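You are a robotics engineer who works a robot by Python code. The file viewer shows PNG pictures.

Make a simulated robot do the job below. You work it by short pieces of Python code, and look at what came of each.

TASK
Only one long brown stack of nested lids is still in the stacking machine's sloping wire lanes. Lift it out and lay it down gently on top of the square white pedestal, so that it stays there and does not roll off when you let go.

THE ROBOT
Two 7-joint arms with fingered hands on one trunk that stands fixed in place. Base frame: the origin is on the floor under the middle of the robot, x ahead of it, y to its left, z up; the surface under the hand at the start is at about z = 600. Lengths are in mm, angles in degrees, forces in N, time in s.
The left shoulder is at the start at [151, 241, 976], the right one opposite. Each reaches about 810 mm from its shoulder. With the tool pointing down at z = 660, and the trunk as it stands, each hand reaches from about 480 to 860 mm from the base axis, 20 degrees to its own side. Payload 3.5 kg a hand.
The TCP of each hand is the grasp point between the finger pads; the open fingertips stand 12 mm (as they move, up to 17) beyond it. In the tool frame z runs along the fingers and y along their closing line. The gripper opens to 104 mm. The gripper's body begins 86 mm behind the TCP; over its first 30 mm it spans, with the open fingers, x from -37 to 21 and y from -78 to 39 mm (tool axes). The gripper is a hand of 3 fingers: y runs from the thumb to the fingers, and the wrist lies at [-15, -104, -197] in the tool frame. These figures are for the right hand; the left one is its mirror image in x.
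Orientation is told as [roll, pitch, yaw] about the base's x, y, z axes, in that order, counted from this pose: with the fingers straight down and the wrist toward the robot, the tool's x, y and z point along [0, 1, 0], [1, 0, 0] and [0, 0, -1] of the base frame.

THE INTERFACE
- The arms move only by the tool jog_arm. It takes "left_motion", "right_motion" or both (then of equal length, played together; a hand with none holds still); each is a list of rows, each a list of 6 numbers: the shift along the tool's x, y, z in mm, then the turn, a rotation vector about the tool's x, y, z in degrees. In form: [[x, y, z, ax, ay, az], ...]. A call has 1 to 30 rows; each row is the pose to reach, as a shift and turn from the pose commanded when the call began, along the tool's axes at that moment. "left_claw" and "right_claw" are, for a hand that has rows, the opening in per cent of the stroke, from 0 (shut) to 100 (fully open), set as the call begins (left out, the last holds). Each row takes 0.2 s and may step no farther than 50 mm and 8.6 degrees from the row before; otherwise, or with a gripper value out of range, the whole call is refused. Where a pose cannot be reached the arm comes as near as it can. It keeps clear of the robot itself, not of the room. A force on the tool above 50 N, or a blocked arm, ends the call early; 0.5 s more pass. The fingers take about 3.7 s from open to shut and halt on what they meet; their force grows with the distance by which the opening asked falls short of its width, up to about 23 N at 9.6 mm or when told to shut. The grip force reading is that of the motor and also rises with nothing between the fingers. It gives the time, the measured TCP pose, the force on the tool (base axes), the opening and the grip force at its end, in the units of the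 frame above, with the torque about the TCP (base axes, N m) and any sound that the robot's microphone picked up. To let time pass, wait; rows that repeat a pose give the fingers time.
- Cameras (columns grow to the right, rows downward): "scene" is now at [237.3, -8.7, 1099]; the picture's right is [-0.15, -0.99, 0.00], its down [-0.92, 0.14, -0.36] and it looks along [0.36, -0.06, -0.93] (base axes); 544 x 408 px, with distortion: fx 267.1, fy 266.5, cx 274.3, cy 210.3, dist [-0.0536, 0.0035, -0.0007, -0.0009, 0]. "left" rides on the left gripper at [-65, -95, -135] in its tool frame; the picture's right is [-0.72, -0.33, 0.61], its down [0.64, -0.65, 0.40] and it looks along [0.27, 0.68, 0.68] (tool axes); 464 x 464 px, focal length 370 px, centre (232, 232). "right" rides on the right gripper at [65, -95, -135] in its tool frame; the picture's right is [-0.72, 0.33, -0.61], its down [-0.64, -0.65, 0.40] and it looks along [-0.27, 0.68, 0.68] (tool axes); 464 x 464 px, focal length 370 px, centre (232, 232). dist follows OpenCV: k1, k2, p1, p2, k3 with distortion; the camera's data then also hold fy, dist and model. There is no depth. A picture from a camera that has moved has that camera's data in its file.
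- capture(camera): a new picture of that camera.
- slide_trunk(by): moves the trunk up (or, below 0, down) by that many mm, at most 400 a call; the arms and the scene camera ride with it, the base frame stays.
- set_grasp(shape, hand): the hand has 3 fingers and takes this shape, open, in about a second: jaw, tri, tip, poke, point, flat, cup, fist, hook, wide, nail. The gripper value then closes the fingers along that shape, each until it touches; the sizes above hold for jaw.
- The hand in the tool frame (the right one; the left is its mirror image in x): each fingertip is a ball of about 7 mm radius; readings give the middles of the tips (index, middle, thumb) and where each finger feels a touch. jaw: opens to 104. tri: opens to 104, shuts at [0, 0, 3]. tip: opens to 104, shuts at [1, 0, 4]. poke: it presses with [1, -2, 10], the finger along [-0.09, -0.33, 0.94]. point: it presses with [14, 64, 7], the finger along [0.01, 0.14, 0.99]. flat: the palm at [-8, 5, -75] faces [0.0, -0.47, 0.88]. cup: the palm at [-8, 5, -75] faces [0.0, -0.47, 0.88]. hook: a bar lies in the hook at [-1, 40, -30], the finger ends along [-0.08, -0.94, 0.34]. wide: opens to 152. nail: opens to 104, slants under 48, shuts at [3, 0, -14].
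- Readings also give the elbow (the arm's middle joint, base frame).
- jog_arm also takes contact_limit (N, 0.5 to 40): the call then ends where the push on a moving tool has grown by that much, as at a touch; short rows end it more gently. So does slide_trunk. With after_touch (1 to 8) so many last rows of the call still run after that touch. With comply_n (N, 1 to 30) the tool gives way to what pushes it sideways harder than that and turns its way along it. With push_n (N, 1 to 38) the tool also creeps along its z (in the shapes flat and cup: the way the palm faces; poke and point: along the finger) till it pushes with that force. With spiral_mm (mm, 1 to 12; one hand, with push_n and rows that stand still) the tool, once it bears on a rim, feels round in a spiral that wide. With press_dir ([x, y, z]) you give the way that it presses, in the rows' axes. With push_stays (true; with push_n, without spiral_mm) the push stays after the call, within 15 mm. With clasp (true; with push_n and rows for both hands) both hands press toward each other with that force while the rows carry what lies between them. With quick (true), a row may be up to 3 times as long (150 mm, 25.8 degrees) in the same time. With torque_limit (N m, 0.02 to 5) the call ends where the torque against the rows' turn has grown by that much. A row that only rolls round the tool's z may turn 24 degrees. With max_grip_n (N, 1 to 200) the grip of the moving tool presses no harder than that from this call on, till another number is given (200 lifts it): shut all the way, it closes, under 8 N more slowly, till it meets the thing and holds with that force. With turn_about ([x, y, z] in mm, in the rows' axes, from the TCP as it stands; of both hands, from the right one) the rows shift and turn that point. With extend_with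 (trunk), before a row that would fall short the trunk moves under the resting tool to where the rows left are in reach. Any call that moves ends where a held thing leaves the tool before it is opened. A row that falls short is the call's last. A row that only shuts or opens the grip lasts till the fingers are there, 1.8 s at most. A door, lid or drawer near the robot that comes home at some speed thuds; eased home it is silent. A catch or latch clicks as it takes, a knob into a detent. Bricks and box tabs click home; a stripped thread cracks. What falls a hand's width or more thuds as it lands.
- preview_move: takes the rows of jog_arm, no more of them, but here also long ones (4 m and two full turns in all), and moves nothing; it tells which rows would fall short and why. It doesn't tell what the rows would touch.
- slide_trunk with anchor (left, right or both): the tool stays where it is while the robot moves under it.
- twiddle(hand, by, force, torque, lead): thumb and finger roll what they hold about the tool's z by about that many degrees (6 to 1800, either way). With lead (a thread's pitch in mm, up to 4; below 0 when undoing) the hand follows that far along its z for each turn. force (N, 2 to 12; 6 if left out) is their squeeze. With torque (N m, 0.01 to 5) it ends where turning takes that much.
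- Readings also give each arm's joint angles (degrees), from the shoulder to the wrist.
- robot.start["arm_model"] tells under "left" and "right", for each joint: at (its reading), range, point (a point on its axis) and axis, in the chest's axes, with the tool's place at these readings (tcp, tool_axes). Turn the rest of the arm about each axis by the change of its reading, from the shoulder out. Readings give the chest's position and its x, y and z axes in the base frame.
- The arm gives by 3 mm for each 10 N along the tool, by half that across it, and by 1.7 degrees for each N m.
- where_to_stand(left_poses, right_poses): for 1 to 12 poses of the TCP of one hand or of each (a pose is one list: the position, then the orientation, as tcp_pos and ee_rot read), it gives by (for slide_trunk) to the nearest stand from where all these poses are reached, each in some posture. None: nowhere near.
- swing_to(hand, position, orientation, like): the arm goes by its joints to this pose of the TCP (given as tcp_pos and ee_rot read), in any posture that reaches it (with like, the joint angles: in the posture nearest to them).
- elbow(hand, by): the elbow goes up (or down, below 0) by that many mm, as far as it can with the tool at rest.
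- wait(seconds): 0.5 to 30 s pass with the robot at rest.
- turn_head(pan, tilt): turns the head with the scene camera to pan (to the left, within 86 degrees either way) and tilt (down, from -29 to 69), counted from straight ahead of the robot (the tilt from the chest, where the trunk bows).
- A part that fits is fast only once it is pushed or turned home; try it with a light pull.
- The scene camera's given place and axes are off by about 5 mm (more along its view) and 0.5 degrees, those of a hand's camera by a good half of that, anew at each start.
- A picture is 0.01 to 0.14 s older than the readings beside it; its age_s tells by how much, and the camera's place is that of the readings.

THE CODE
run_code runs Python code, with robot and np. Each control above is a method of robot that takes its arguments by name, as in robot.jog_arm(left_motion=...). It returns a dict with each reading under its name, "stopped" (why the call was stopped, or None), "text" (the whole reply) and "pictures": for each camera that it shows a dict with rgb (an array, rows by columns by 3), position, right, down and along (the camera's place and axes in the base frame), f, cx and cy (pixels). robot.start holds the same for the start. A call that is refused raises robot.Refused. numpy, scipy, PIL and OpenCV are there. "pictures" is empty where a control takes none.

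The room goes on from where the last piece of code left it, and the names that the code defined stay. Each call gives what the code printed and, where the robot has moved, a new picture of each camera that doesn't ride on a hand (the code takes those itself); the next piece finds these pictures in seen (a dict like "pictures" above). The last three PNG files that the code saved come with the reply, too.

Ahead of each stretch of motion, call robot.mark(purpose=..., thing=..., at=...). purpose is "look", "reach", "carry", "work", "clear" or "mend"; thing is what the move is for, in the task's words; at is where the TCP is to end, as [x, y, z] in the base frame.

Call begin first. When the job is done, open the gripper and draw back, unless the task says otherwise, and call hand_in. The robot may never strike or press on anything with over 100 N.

Request:
begin()

```text
The code runs in /workdir/runs/start0.
clock: 0.0
left_tcp_pos: [489.9, 287.0, 990.5]
left_ee_rot: [0.0, 0.0, 0.1]
left_ft_force: [0.6, -0.6, 0.3]
left_torque: [0.02, -0.04, 0.02]
left_width: 103.7
left_grasp_force: 0.1
left_shape: jaw
left_fingertips: [[-5.7, 57.5, 2.8], [11.0, 59.5, 3.7], [0.1, -58.7, 2.6]]
left_joint angles: [109.5, 59.7, -36.7, 124.7, 84.1, -115.2, 54.7]
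left_elbow: [318.8, 490.3, 993.5]
right_tcp_pos: [446.2, -180.2, 984.0]
right_ee_rot: [0.1, 0.0, 0.0]
right_ft_force: [0.2, -0.8, 0.9]
right_torque: [0.01, 0.01, 0.02]
right_width: 103.5
right_grasp_force: 0.0
right_shape: jaw
right_fingertips: [[6.1, 58.0, 3.3], [-10.4, 58.9, 3.9], [-0.6, -59.4, 1.9]]
right_joint angles: [126.1, 46.0, -53.1, 133.4, -87.7, 115.2, -97.1]
right_elbow: [365.2, -439.9, 1048.3]
trunk travel left (down, up): [-77.0, 677.0]
chest position: [133.1, -0.3, 982.4]
chest axes: [[0.9295, 0.0004, -0.3689], [-0.0004, 1.0, 0.0], [0.3689, 0.0001, 0.9295]]
head pan, tilt: [-8.9, 68.8]
at 0 s; pictures: scene
```

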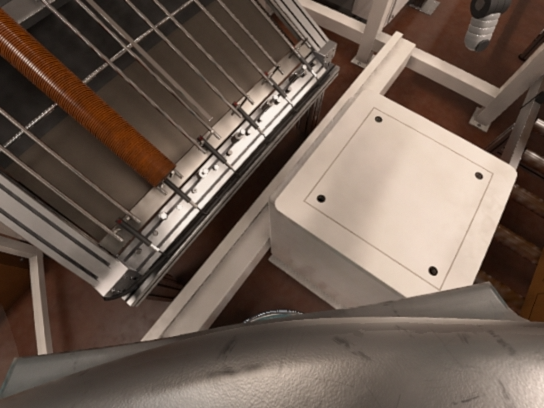

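```python
from PIL import Image
import json
s=robot.start
for k,v in s.items():
    if k not in('pictures','text'): print(k,v)
def sv(p,name,scale=2):
    im=Image.fromarray(np.asarray(p['rgb']).astype('uint8'))
    im=im.resize((im.width*scale,im.height*scale),Image.LANCZOS); im.save(name)
P={}
for c in ['scene','left','right']:
    r=robot.capture(camera=c)
    p=r['pictures'][c]; P[c]=p
    print(c,{k:v for k,v in p.items() if k!='rgb'})
    sv(p,c+'0.png')
```

```text
stopped None
clock 0.0
left_tcp_pos [489.9, 287.0, 990.5]
left_ee_rot [0.0, 0.0, 0.1]
left_ft_force [0.6, -0.6, 0.3]
left_torque [0.02, -0.04, 0.02]
left_width 103.7
left_grasp_force 0.1
left_shape jaw
left_fingertips [[-5.7, 57.5, 2.8], [11.0, 59.5, 3.7], [0.1, -58.7, 2.6]]
left_joint angles [109.5, 59.7, -36.7, 124.7, 84.1, -115.2, 54.7]
left_elbow [318.8, 490.3, 993.5]
right_tcp_pos [446.2, -180.2, 984.0]
right_ee_rot [0.1, 0.0, 0.0]
right_ft_force [0.2, -0.8, 0.9]
right_torque [0.01, 0.01, 0.02]
right_width 103.5
right_grasp_force 0.0
right_shape jaw
right_fingertips [[6.1, 58.0, 3.3], [-10.4, 58.9, 3.9], [-0.6, -59.4, 1.9]]
right_joint angles [126.1, 46.0, -53.1, 133.4, -87.7, 115.2, -97.1]
right_elbow [365.2, -439.9, 1048.3]
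trunk travel left (down, up) [-77.0, 677.0]
chest position [133.1, -0.3, 982.4]
chest axes [[0.9295, 0.0004, -0.3689], [-0.0004, 1.0, 0.0], [0.3689, 0.0001, 0.9295]]
head pan, tilt [-8.9, 68.8]
arm_model {'left': {'at': [109.48, 59.72, -36.65, 124.67, 84.08, -115.17, 54.74], 'range': [[-66.0, 170.0], [-23.0, 147.0], [-147.0, 147.0], [2.0, 144.0], [-164.0, 164.0], [-115.0, 115.0], [-172.0, 172.0]], 'point': [[20.0, 173.5, 0.0], [20.0, 240.5, 0.0], [63.0, 318.7, 15.2], [169.6, 492.3, 77.4], [176.4, 442.0, 156.0], [159.2, 302.1, 282.4], [206.1, 302.2, 253.8]], 'axis': [[0.0, -1.0, 0.0], [-0.3335, 0.0, 0.9427], [-0.4753, -0.8636, -0.1682], [0.8523, -0.4045, -0.3317], [0.0907, 0.7388, -0.6678], [-0.4246, -0.5779, -0.697], [-0.8539, -0.0003, 0.5205]], 'slides': [False, False, False, False, False, False, False], 'tcp': [329.0, 287.1, 137.6], 'tool_axes': [[-0.0007, 1.0, -0.0004], [0.9295, 0.0008, 0.3687], [0.3687, -0.0002, -0.9295]]}, 'right': {'at': [126.1, 45.97, -53.14, 133.42, -87.73, 115.16, -97.07], 'range': [[-66.0, 170.0], [-23.0, 147.0], [-147.0, 147.0], [2.0, 144.0], [-164.0, 164.0], [-115.0, 115.0], [-172.0, 172.0]], 'point': [[20.0, -173.5, 0.0], [20.0, -240.5, 0.0], [70.8, -305.6, 37.1], [192.6, -441.4, 147.2], [179.3, -365.4, 200.2], [121.6, -195.4, 260.2], [168.6, -195.4, 231.5]], 'axis': [[0.0, -1.0, 0.0], [0.5891, 0.0, -0.808], [0.5616, -0.7189, 0.4095], [-0.8198, -0.4169, 0.3925], [-0.305, 0.8981, 0.3168], [-0.5167, 0.1234, -0.8472], [0.8538, 0.0002, -0.5207]], 'slides': [False, False, False, False, False, False, False], 'tcp': [291.4, -180.2, 115.3], 'tool_axes': [[0.0, 1.0, 0.0004], [0.9296, -0.0001, 0.3685], [0.3685, 0.0004, -0.9296]]}}
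scene {'position': array([ 237.3,   -8.7, 1099. ]), 'right': array([-0.1541, -0.9881,  0.    ]), 'down': array([-0.9209,  0.1436, -0.3624]), 'along': array([ 0.358 , -0.0558, -0.932 ]), 'f': 267.1, 'cx': 274.3, 'cy': 210.3, 'fy': 266.5, 'dist': array([-0.0536,  0.0035, -0.0007, -0.0009,  0.    ]), 'model': 'radial', 'age_s': 0.02}
left {'position': array([ 394.2,  221.7, 1124.4]), 'right': array([-0.3261, -0.719 , -0.6137]), 'down': array([-0.6529,  0.6408, -0.4039]), 'along': array([ 0.6837,  0.269 , -0.6784]), 'f': 369.9, 'cx': 232.0, 'cy': 232.0, 'age_s': 0.026}
right {'position': array([ 350.2, -115.2, 1116.7]), 'right': array([ 0.325 , -0.7196,  0.6136]), 'down': array([-0.6519, -0.6406, -0.4058]), 'along': array([ 0.6851, -0.2681, -0.6773]), 'f': 369.9, 'cx': 232.0, 'cy': 232.0, 'age_s': 0.034}
at 0 s; pictures: scene0.png, left0.png, right0.png
```

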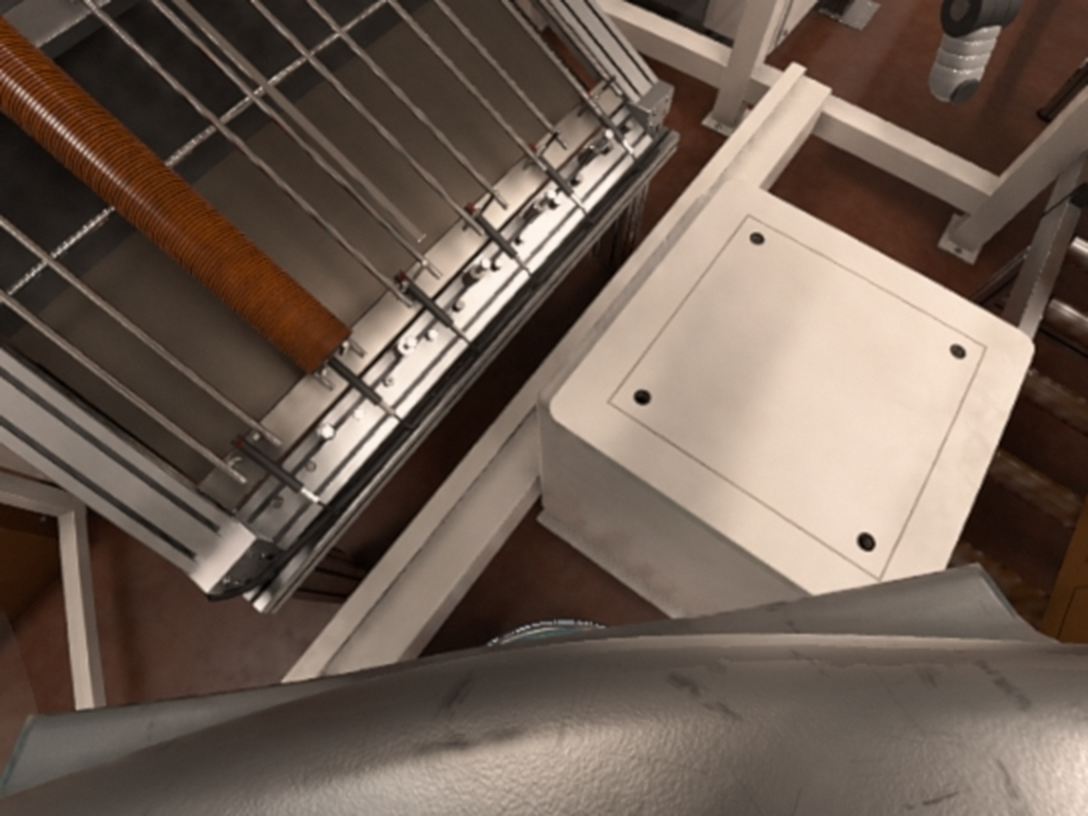

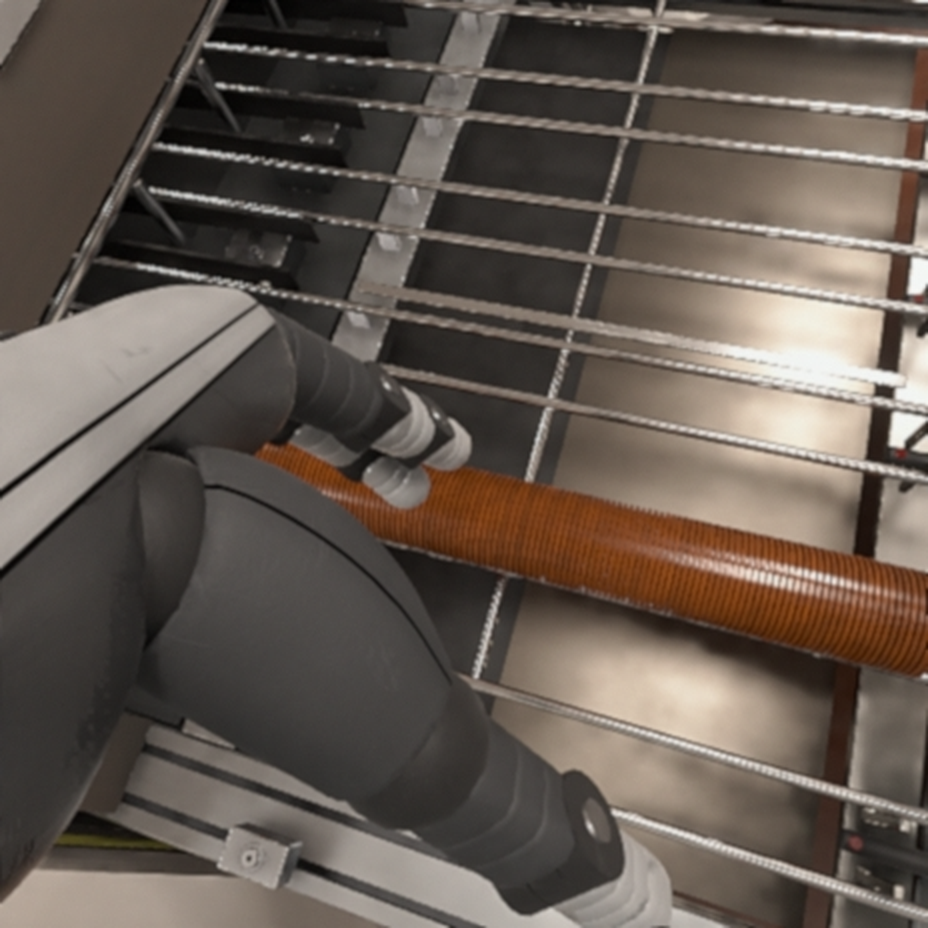

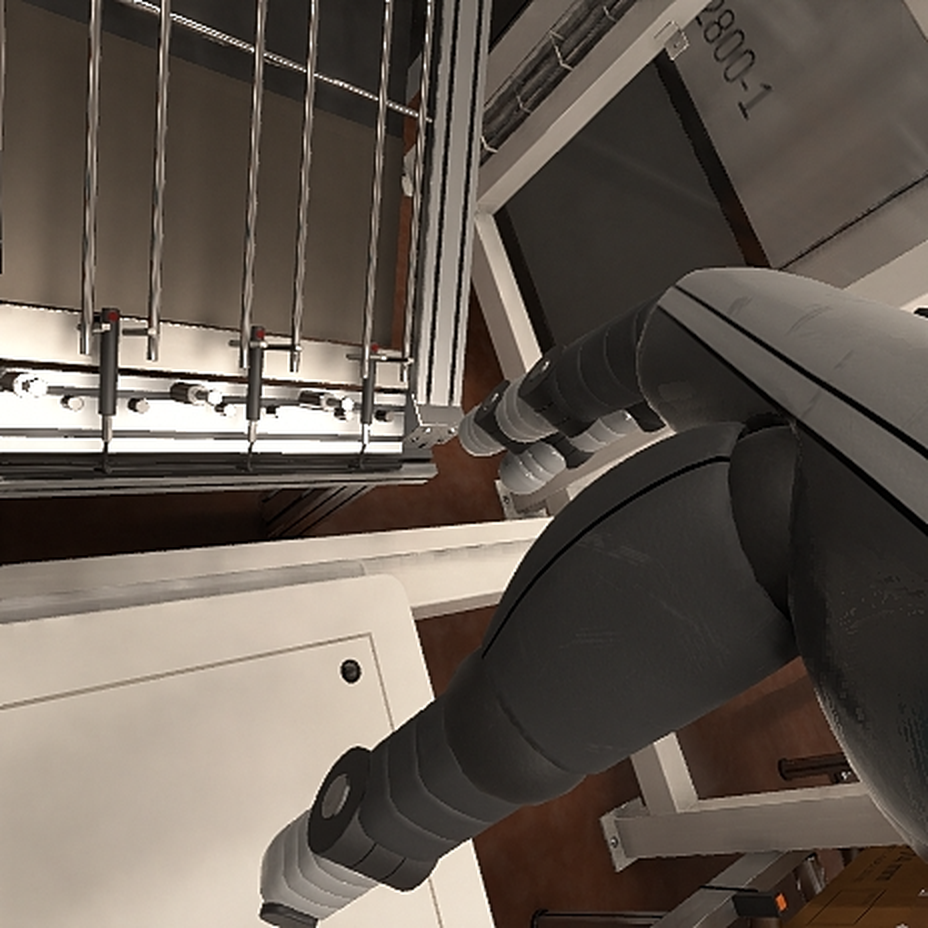

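```python
robot.mark(purpose="look",thing="brown stack of lids",at=[489.9,287.0,990.5])
r=robot.turn_head(pan=35,tilt=48)
print(r['text'])
p=robot.capture(camera='scene')['pictures']['scene']; P['scene1']=p
print({k:v for k,v in p.items() if k!='rgb'})
sv(p,'scene1.png')
```

```text
clock: 1.5
left_tcp_pos: [490.0, 286.8, 990.5]
left_ee_rot: [0.0, 0.0, 0.1]
left_ft_force: [-0.2, -0.4, 0.1]
left_torque: [-0.03, 0.0, -0.01]
left_width: 103.7
left_grasp_force: 0.0
left_shape: jaw
left_fingertips: [[-5.7, 57.5, 2.8], [11.0, 59.5, 3.7], [0.1, -58.7, 2.6]]
left_joint angles: [109.5, 59.7, -36.7, 124.7, 84.1, -115.2, 54.8]
left_elbow: [318.8, 490.3, 993.5]
right_tcp_pos: [446.3, -180.2, 984.0]
right_ee_rot: [0.1, 0.0, 0.0]
right_ft_force: [-0.9, 0.1, 0.2]
right_torque: [-0.01, 0.0, -0.01]
right_width: 103.5
right_grasp_force: 0.1
right_shape: jaw
right_fingertips: [[6.1, 58.0, 3.3], [-10.4, 58.9, 3.9], [-0.6, -59.4, 1.9]]
right_joint angles: [126.1, 45.9, -53.2, 133.4, -87.7, 115.2, -97.1]
right_elbow: [365.2, -439.9, 1048.3]
trunk travel left (down, up): [-77.0, 677.0]
chest position: [133.1, -0.4, 982.4]
chest axes: [[0.9295, 0.0, -0.3689], [0.0, 1.0, 0.0], [0.3689, 0.0, 0.9295]]
head pan, tilt: [35.0, 48.1]
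{'position': array([ 247.2,   46.5, 1124.2]), 'right': array([ 0.5741, -0.8188,  0.    ]), 'down': array([-0.6094, -0.4273, -0.6679]), 'along': array([ 0.5468,  0.3834, -0.7443]), 'f': 267.1, 'cx': 274.3, 'cy': 210.3, 'fy': 266.5, 'dist': array([-0.0536,  0.0035, -0.0007, -0.0009,  0.    ]), 'model': 'radial', 'age_s': 0.031}
at 2 s; pictures: scene, scene1.png
```

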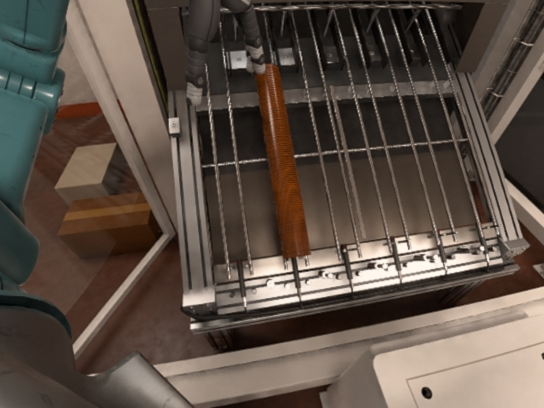

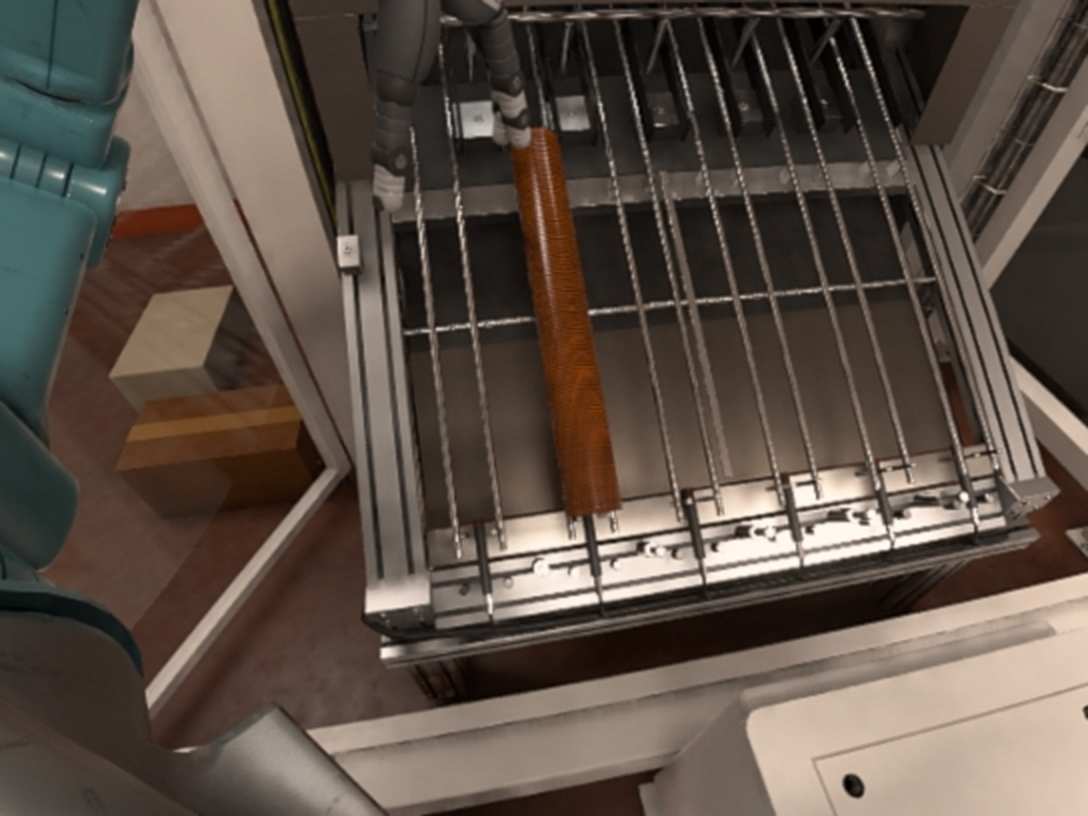

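```python
import cv2
from scipy.optimize import least_squares
def KD(p):
    K=np.array([[p['f'],0,p['cx']],[0,p.get('fy',p['f']),p['cy']],[0,0,1.]])
    return K,np.array(p.get('dist',np.zeros(5)),float)
def Rm(p):
    R=np.array([p['right'],p['down'],p['along']],float)
    u,s,vt=np.linalg.svd(R); return u@vt
def ray(p,u,v):
    K,D=KD(p)
    n=cv2.undistortPointsIter(np.array([[[u,v]]],float),K,D,None,None,(3,50,1e-9))[0,0]
    d=Rm(p).T@np.array([n[0],n[1],1]); return np.array(p['position'],float),d/np.linalg.norm(d)
def proj(p,X):
    X=np.atleast_2d(np.array(X,float)); K,D=KD(p)
    Xc=(X-np.array(p['position']))@Rm(p).T
    return cv2.projectPoints(Xc,np.zeros(3),np.zeros(3),K,D)[0][:,0]
def tri(obs):
    A=np.zeros((3,3));b=np.zeros(3);rs=[]
    for p,u,v in obs:
        o,d=ray(p,u,v);M=np.eye(3)-np.outer(d,d);A+=M;b+=M@o;rs.append((o,M))
    X=np.linalg.solve(A,b)
    return X,[round(float(np.linalg.norm(M@(X-o))),1) for o,M in rs]
def onz(p,u,v,z):
    o,d=ray(p,u,v); return o+d*(z-o[2])/d[2]
def crop(p,box,name,scale=6,grid=10):
    x0,y0,x1,y1=box
    im=np.asarray(p['rgb']).astype('uint8')[y0:y1,x0:x1]
    im=cv2.resize(im,None,fx=scale,fy=scale,interpolation=cv2.INTER_CUBIC).copy()
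    for x in range((x0//grid+1)*grid,x1,grid):
        X=int((x-x0+.5)*scale); cv2.line(im,(X,0),(X,8),(0,255,0),1)
        if x%(2*grid)==0: cv2.putText(im,str(x),(X-12,20),0,.4,(0,255,0),1)
    for y in range((y0//grid+1)*grid,y1,grid):
        Y=int((y-y0+.5)*scale); cv2.line(im,(0,Y),(8,Y),(0,255,0),1)
        if y%(2*grid)==0: cv2.putText(im,str(y),(10,Y+4),0,.4,(0,255,0),1)
    Image.fromarray(im).save(name)
crop(P['scene'],(90,20,350,310),'a.png',4)
crop(P['scene1'],(170,200,544,408),'b.png',4)
crop(P['right'],(0,120,240,360),'c.png',4)
```

```text
at 2 s; pictures: a.png, b.png, c.png
```

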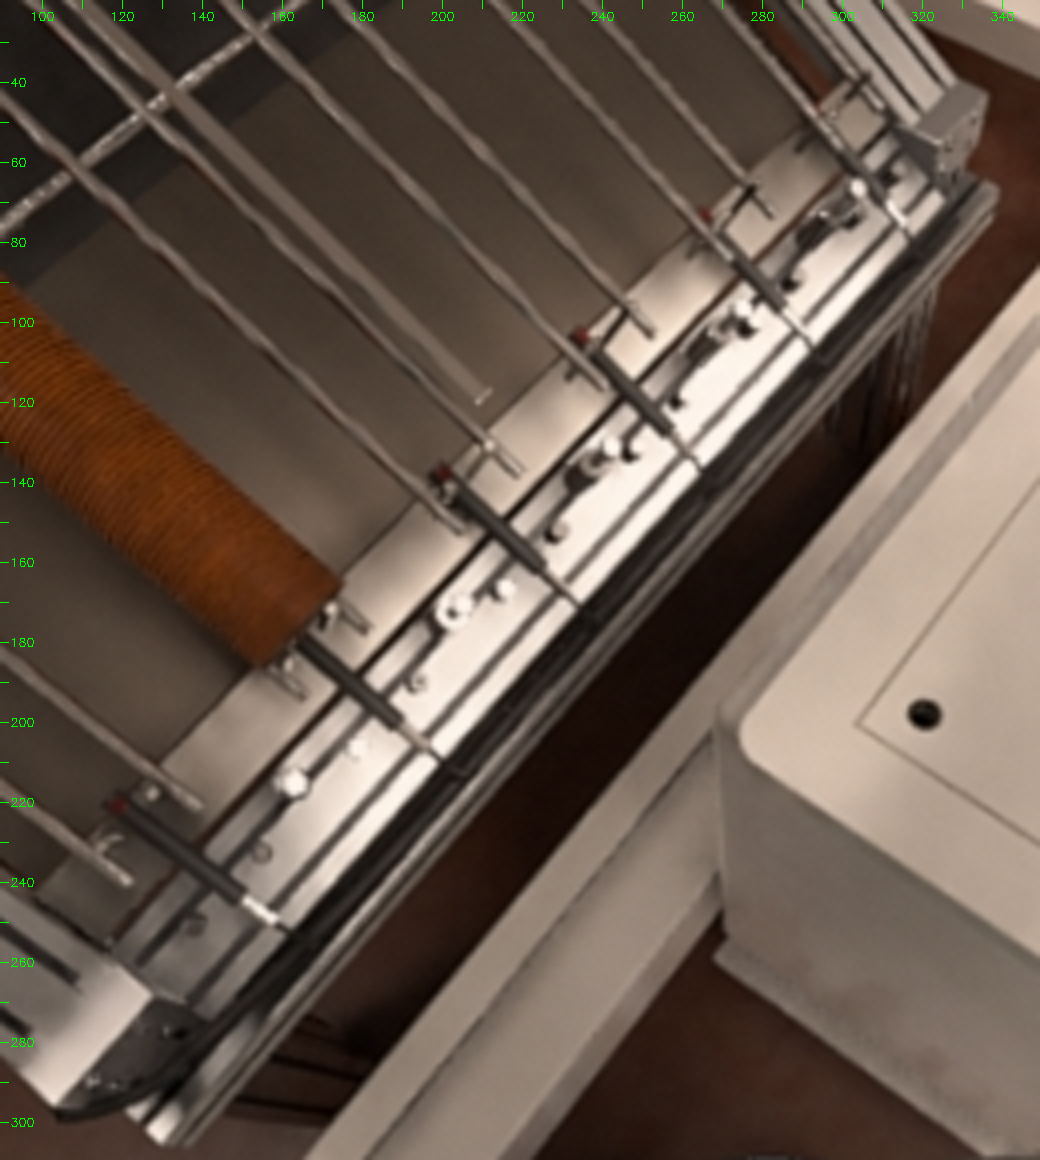

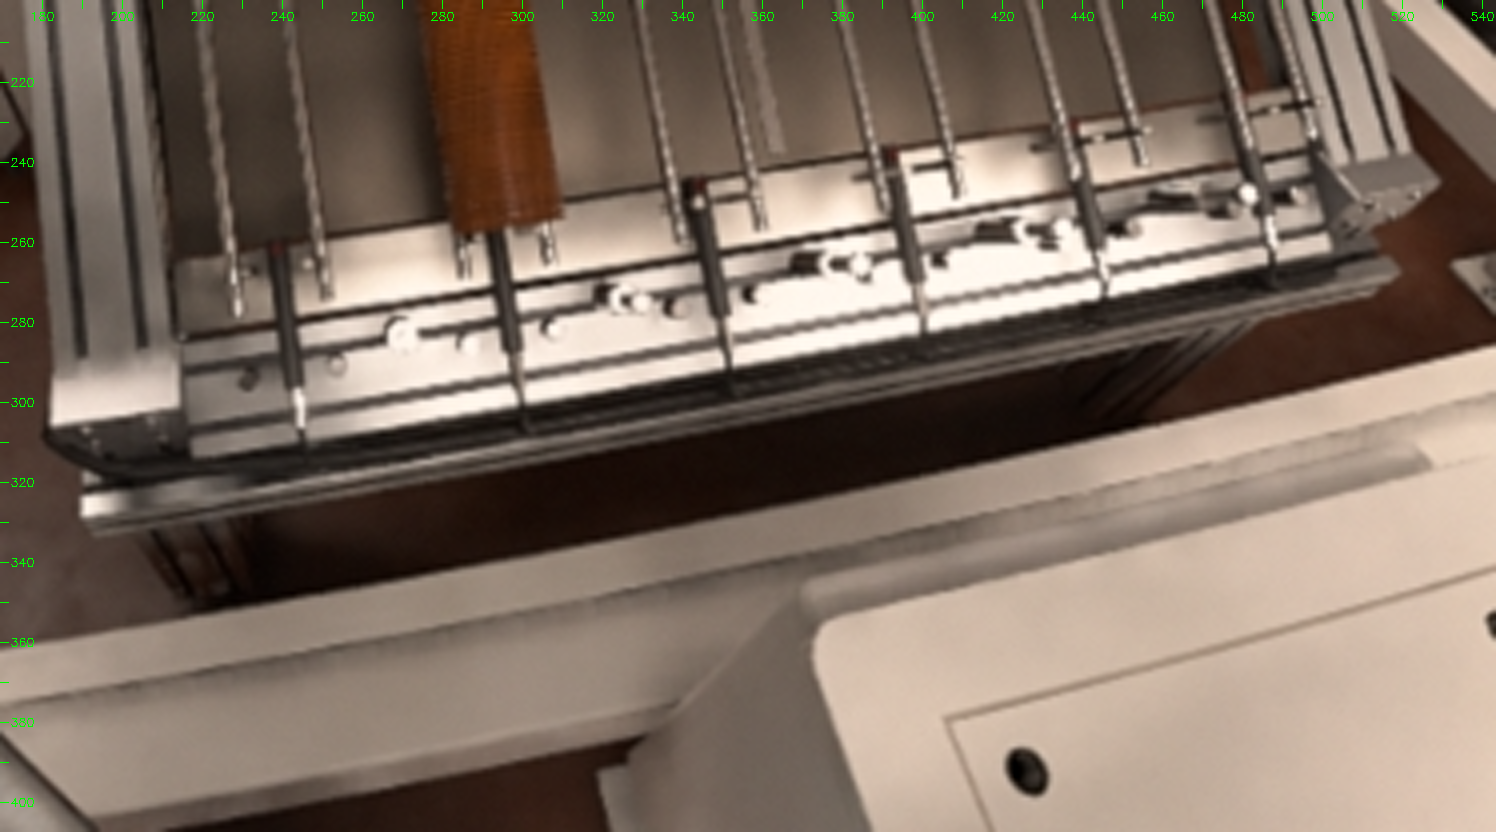

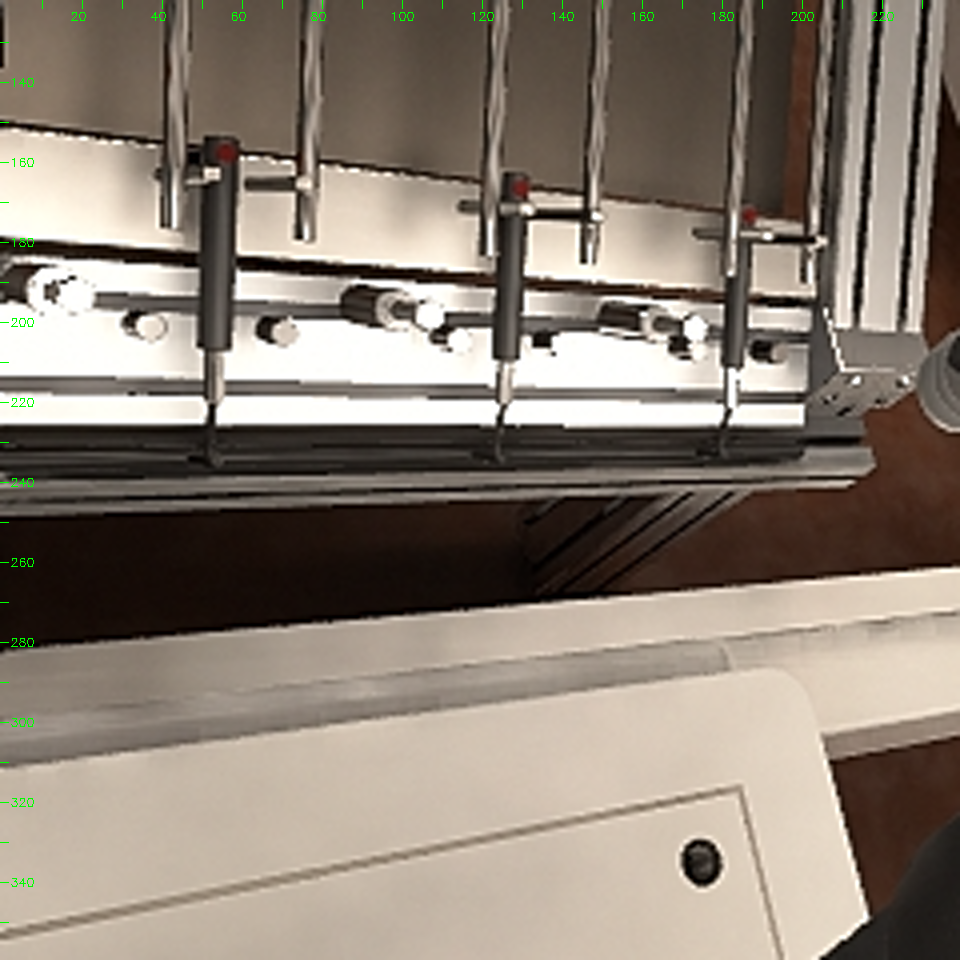

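```python
S0,S1,L0,R0=P['scene'],P['scene1'],P['left'],P['right']
def blob(p,u,v,r=7):
    g=np.asarray(p['rgb']).astype(float).mean(2)
    u=int(round(u));v=int(round(v))
    w=g[v-r:v+r+1,u-r:u+r+1]; bg=np.median(np.r_[w[0],w[-1],w[:,0],w[:,-1]])
    m=np.clip((bg*.85-w)/(bg*.3),0,1)
    yy,xx=np.mgrid[v-r:v+r+1,u-r:u+r+1]
    return (m*xx).sum()/m.sum(),(m*yy).sum()/m.sum()
h0=[blob(S0,*q) for q in [(320.7,198.3),(378.3,118.8),(478.7,175.5),(432.8,270.5)]]
hA1=blob(S1,426.3,392.3,9); hBr=blob(R0,174.8,335,9)
print(h0,hA1,hBr)
print('A',tri([(S0,*h0[0]),(S1,*hA1)]))
print('B',tri([(S0,*h0[1]),(R0,*hBr)]))
print('cornerB',tri([(S0,374.5,107),(R0,184.5,316.3)]))
print('red4',tri([(S0,234.5,103.2),(S1,392.2,238),(R0,56,157.7)]))
print('red5',tri([(S0,265.7,73.3),(S1,438.2,231),(R0,129.5,166.3)]))
print('red3',tri([(S0,199.8,137.7),(S1,343.5,245.5),(L0,450.5,227.5)]))
print('red1',tri([(S0,119,220.7),(S1,238.8,261),(L0,427.7,421.3)]))
def mask(p):
    a=np.asarray(p['rgb']).astype('uint8'); h=cv2.cvtColor(a,cv2.COLOR_RGB2HSV)
    m=((h[...,1]>165)&(h[...,0]>5)&(h[...,0]<20)&(h[...,2]>45)).astype('uint8')
    m=cv2.morphologyEx(m,cv2.MORPH_CLOSE,np.ones((5,5)))
    return m
def comp(p,u,v):
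    m=mask(p); n,l=cv2.connectedComponents(m); m=(l==l[v,u]).astype('uint8')
    c=max(cv2.findContours(m,cv2.RETR_EXTERNAL,cv2.CHAIN_APPROX_NONE)[0],key=len)[:,0]
    return c
C={}
for n,p,u,v in [('s0',S0,140,155),('s1',S1,293,220),('l0',L0,260,265)]:
    c=comp(p,u,v);C[n]=c
    im=np.asarray(p['rgb']).astype('uint8').copy(); im[c[:,1],c[:,0]]=(0,255,0)
    sv({'rgb':im},n+'.png')
```

```text
[(np.float64(320.7864423552697), np.float64(198.26922865468137)), (np.float64(378.06715285261134), np.float64(118.8381091869413)), (np.float64(478.5287910207751), np.float64(175.30869875956319)), (np.float64(432.64029066713357), np.float64(270.58161442829623))] (np.float64(426.29442463995434), np.float64(392.54250677313564)) (np.float64(174.86395434671513), np.float64(335.21481176537395))
A (array([ 466.92150002, -153.36035617,  532.66629701]), [1.0, 1.0])
B (array([ 604.4542177 , -303.44274886,  619.98213256]), [0.1, 0.1])
cornerB (array([ 637.33558222, -303.1377648 ,  622.85524192]), [1.1, 1.1])
red4 (array([801.15866844,  21.91009307, 512.52449677]), [4.9, 4.0, 1.3])
red5 (array([900.85927715, -81.8700128 , 515.64830894]), [4.6, 3.0, 1.6])
red3 (array([690.01775132, 124.12913687, 520.17328953]), [6.4, 5.1, 4.7])
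red1 (array([488.55653973, 326.85931016, 519.11120407]), [7.7, 5.6, 6.6])
at 2 s; pictures: s0.png, s1.png, l0.png
```

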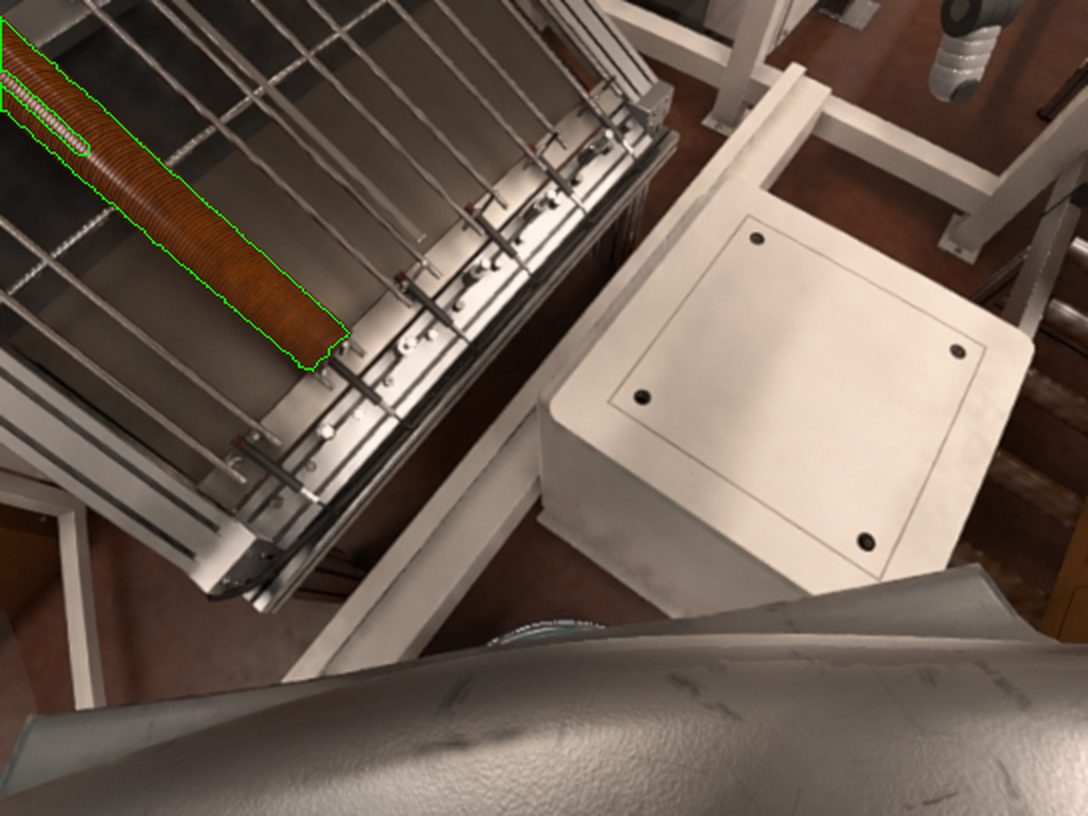

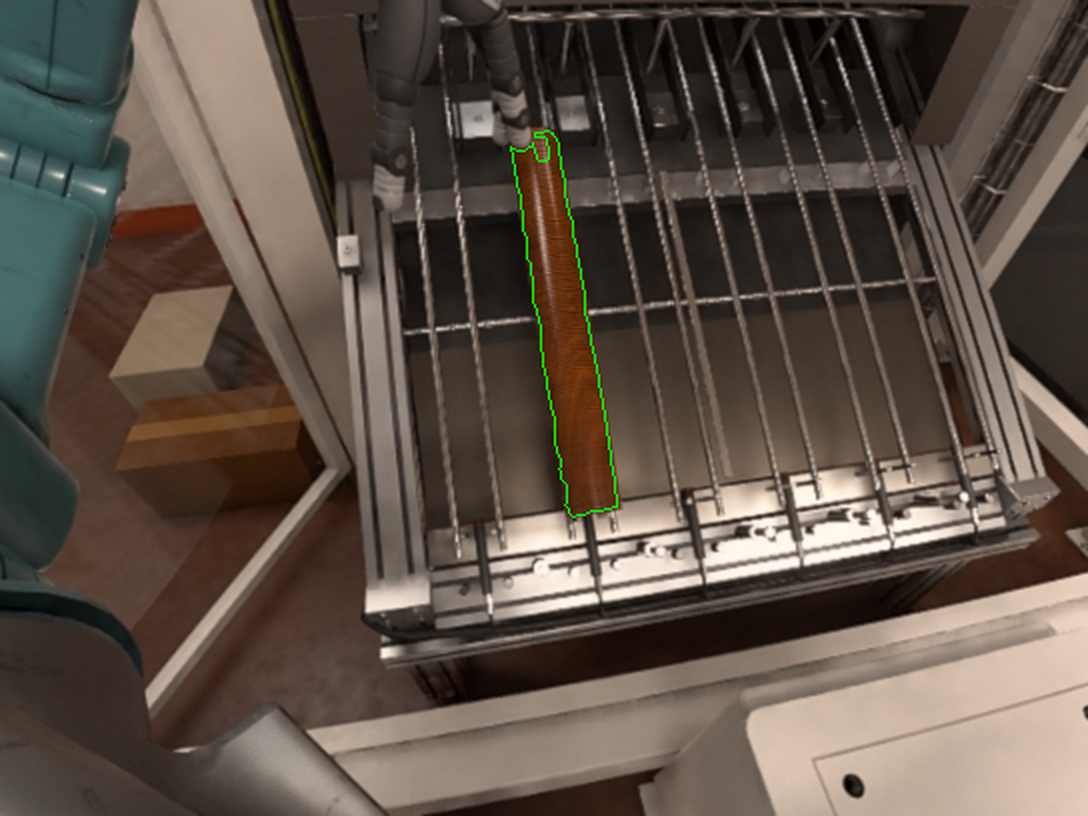

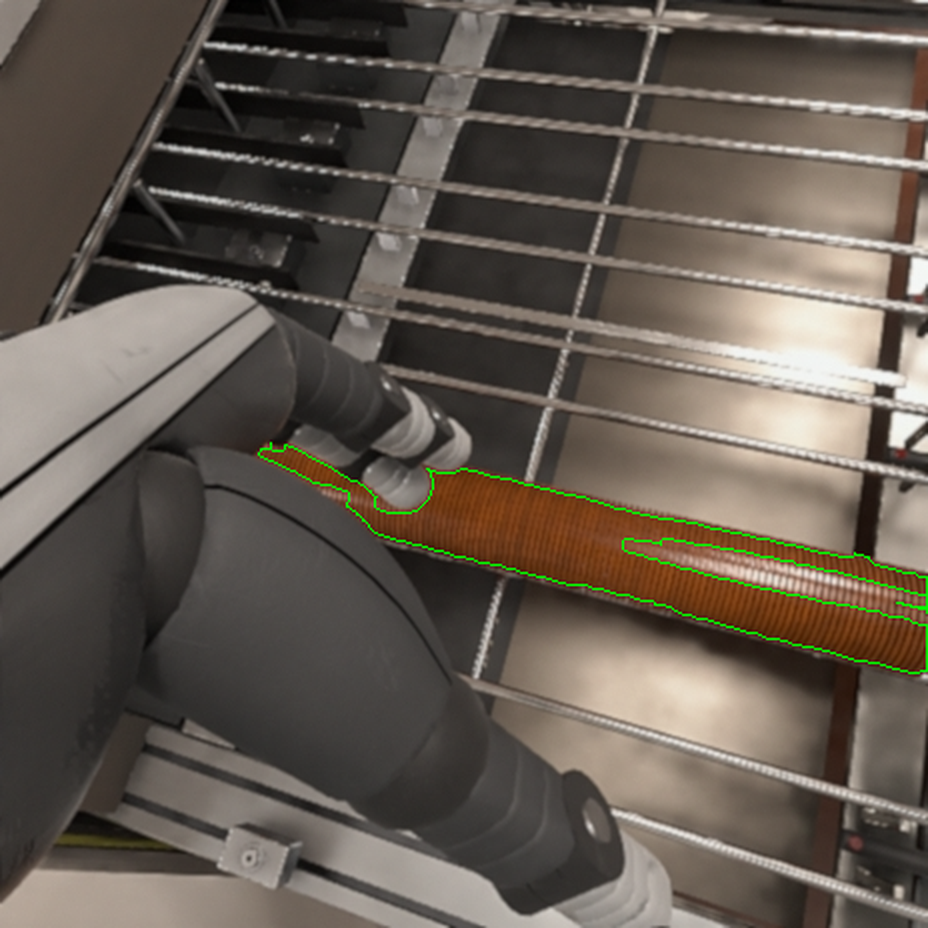

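```python
crop(S1,(190,120,480,185),'a.png',5)
crop(L0,(220,0,464,240),'b.png',5)
crop(R0,(0,0,240,80),'c.png',6)
```

```text
at 2 s; pictures: a.png, b.png, c.png
```

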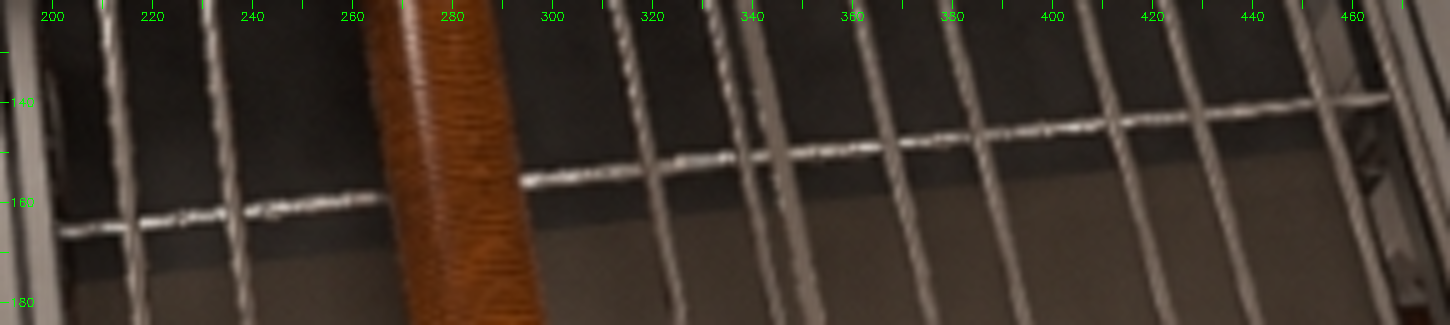

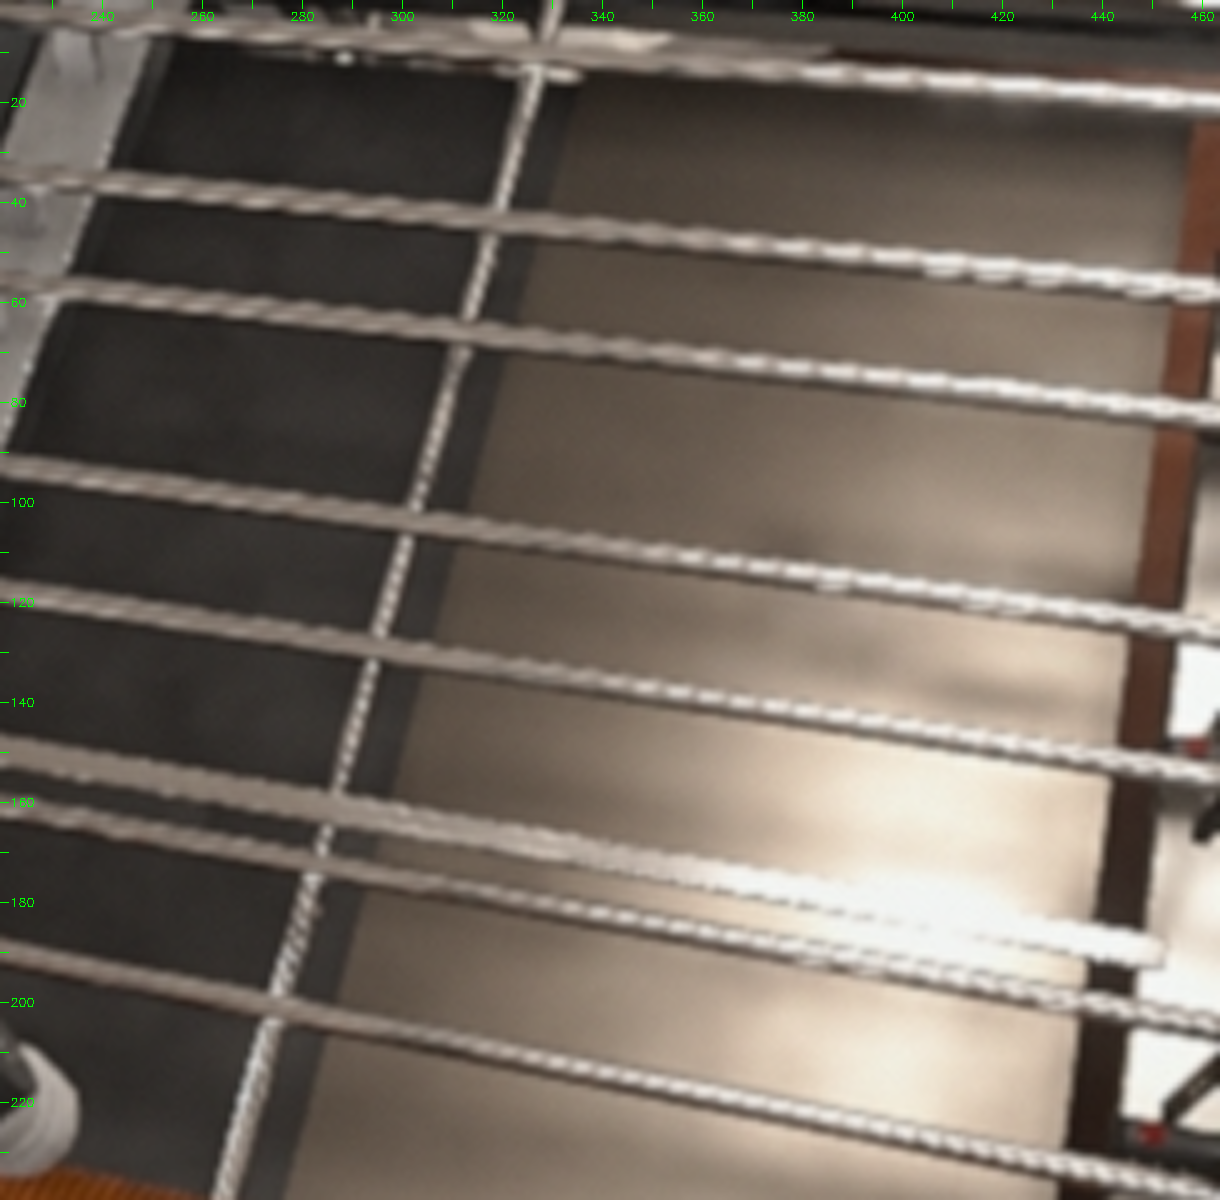

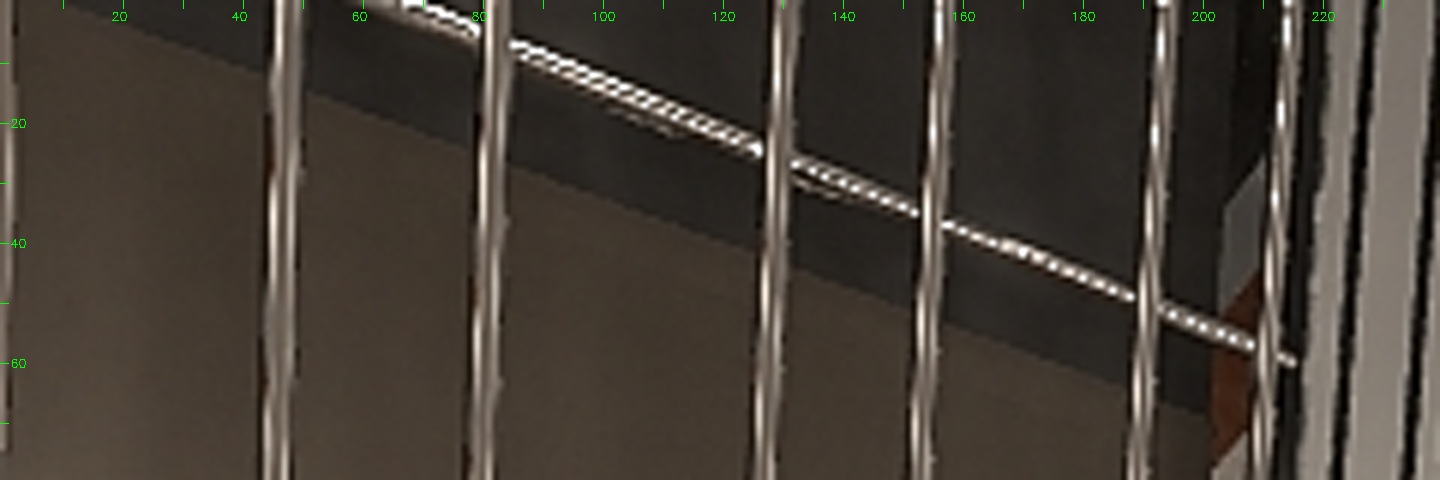

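```python
crop(S0,(0,0,220,170),'d.png',6)
crop(S1,(170,0,330,120),'e.png',8)
crop(L0,(220,240,464,464),'f.png',5)
```

```text
at 2 s; pictures: d.png, e.png, f.png
```

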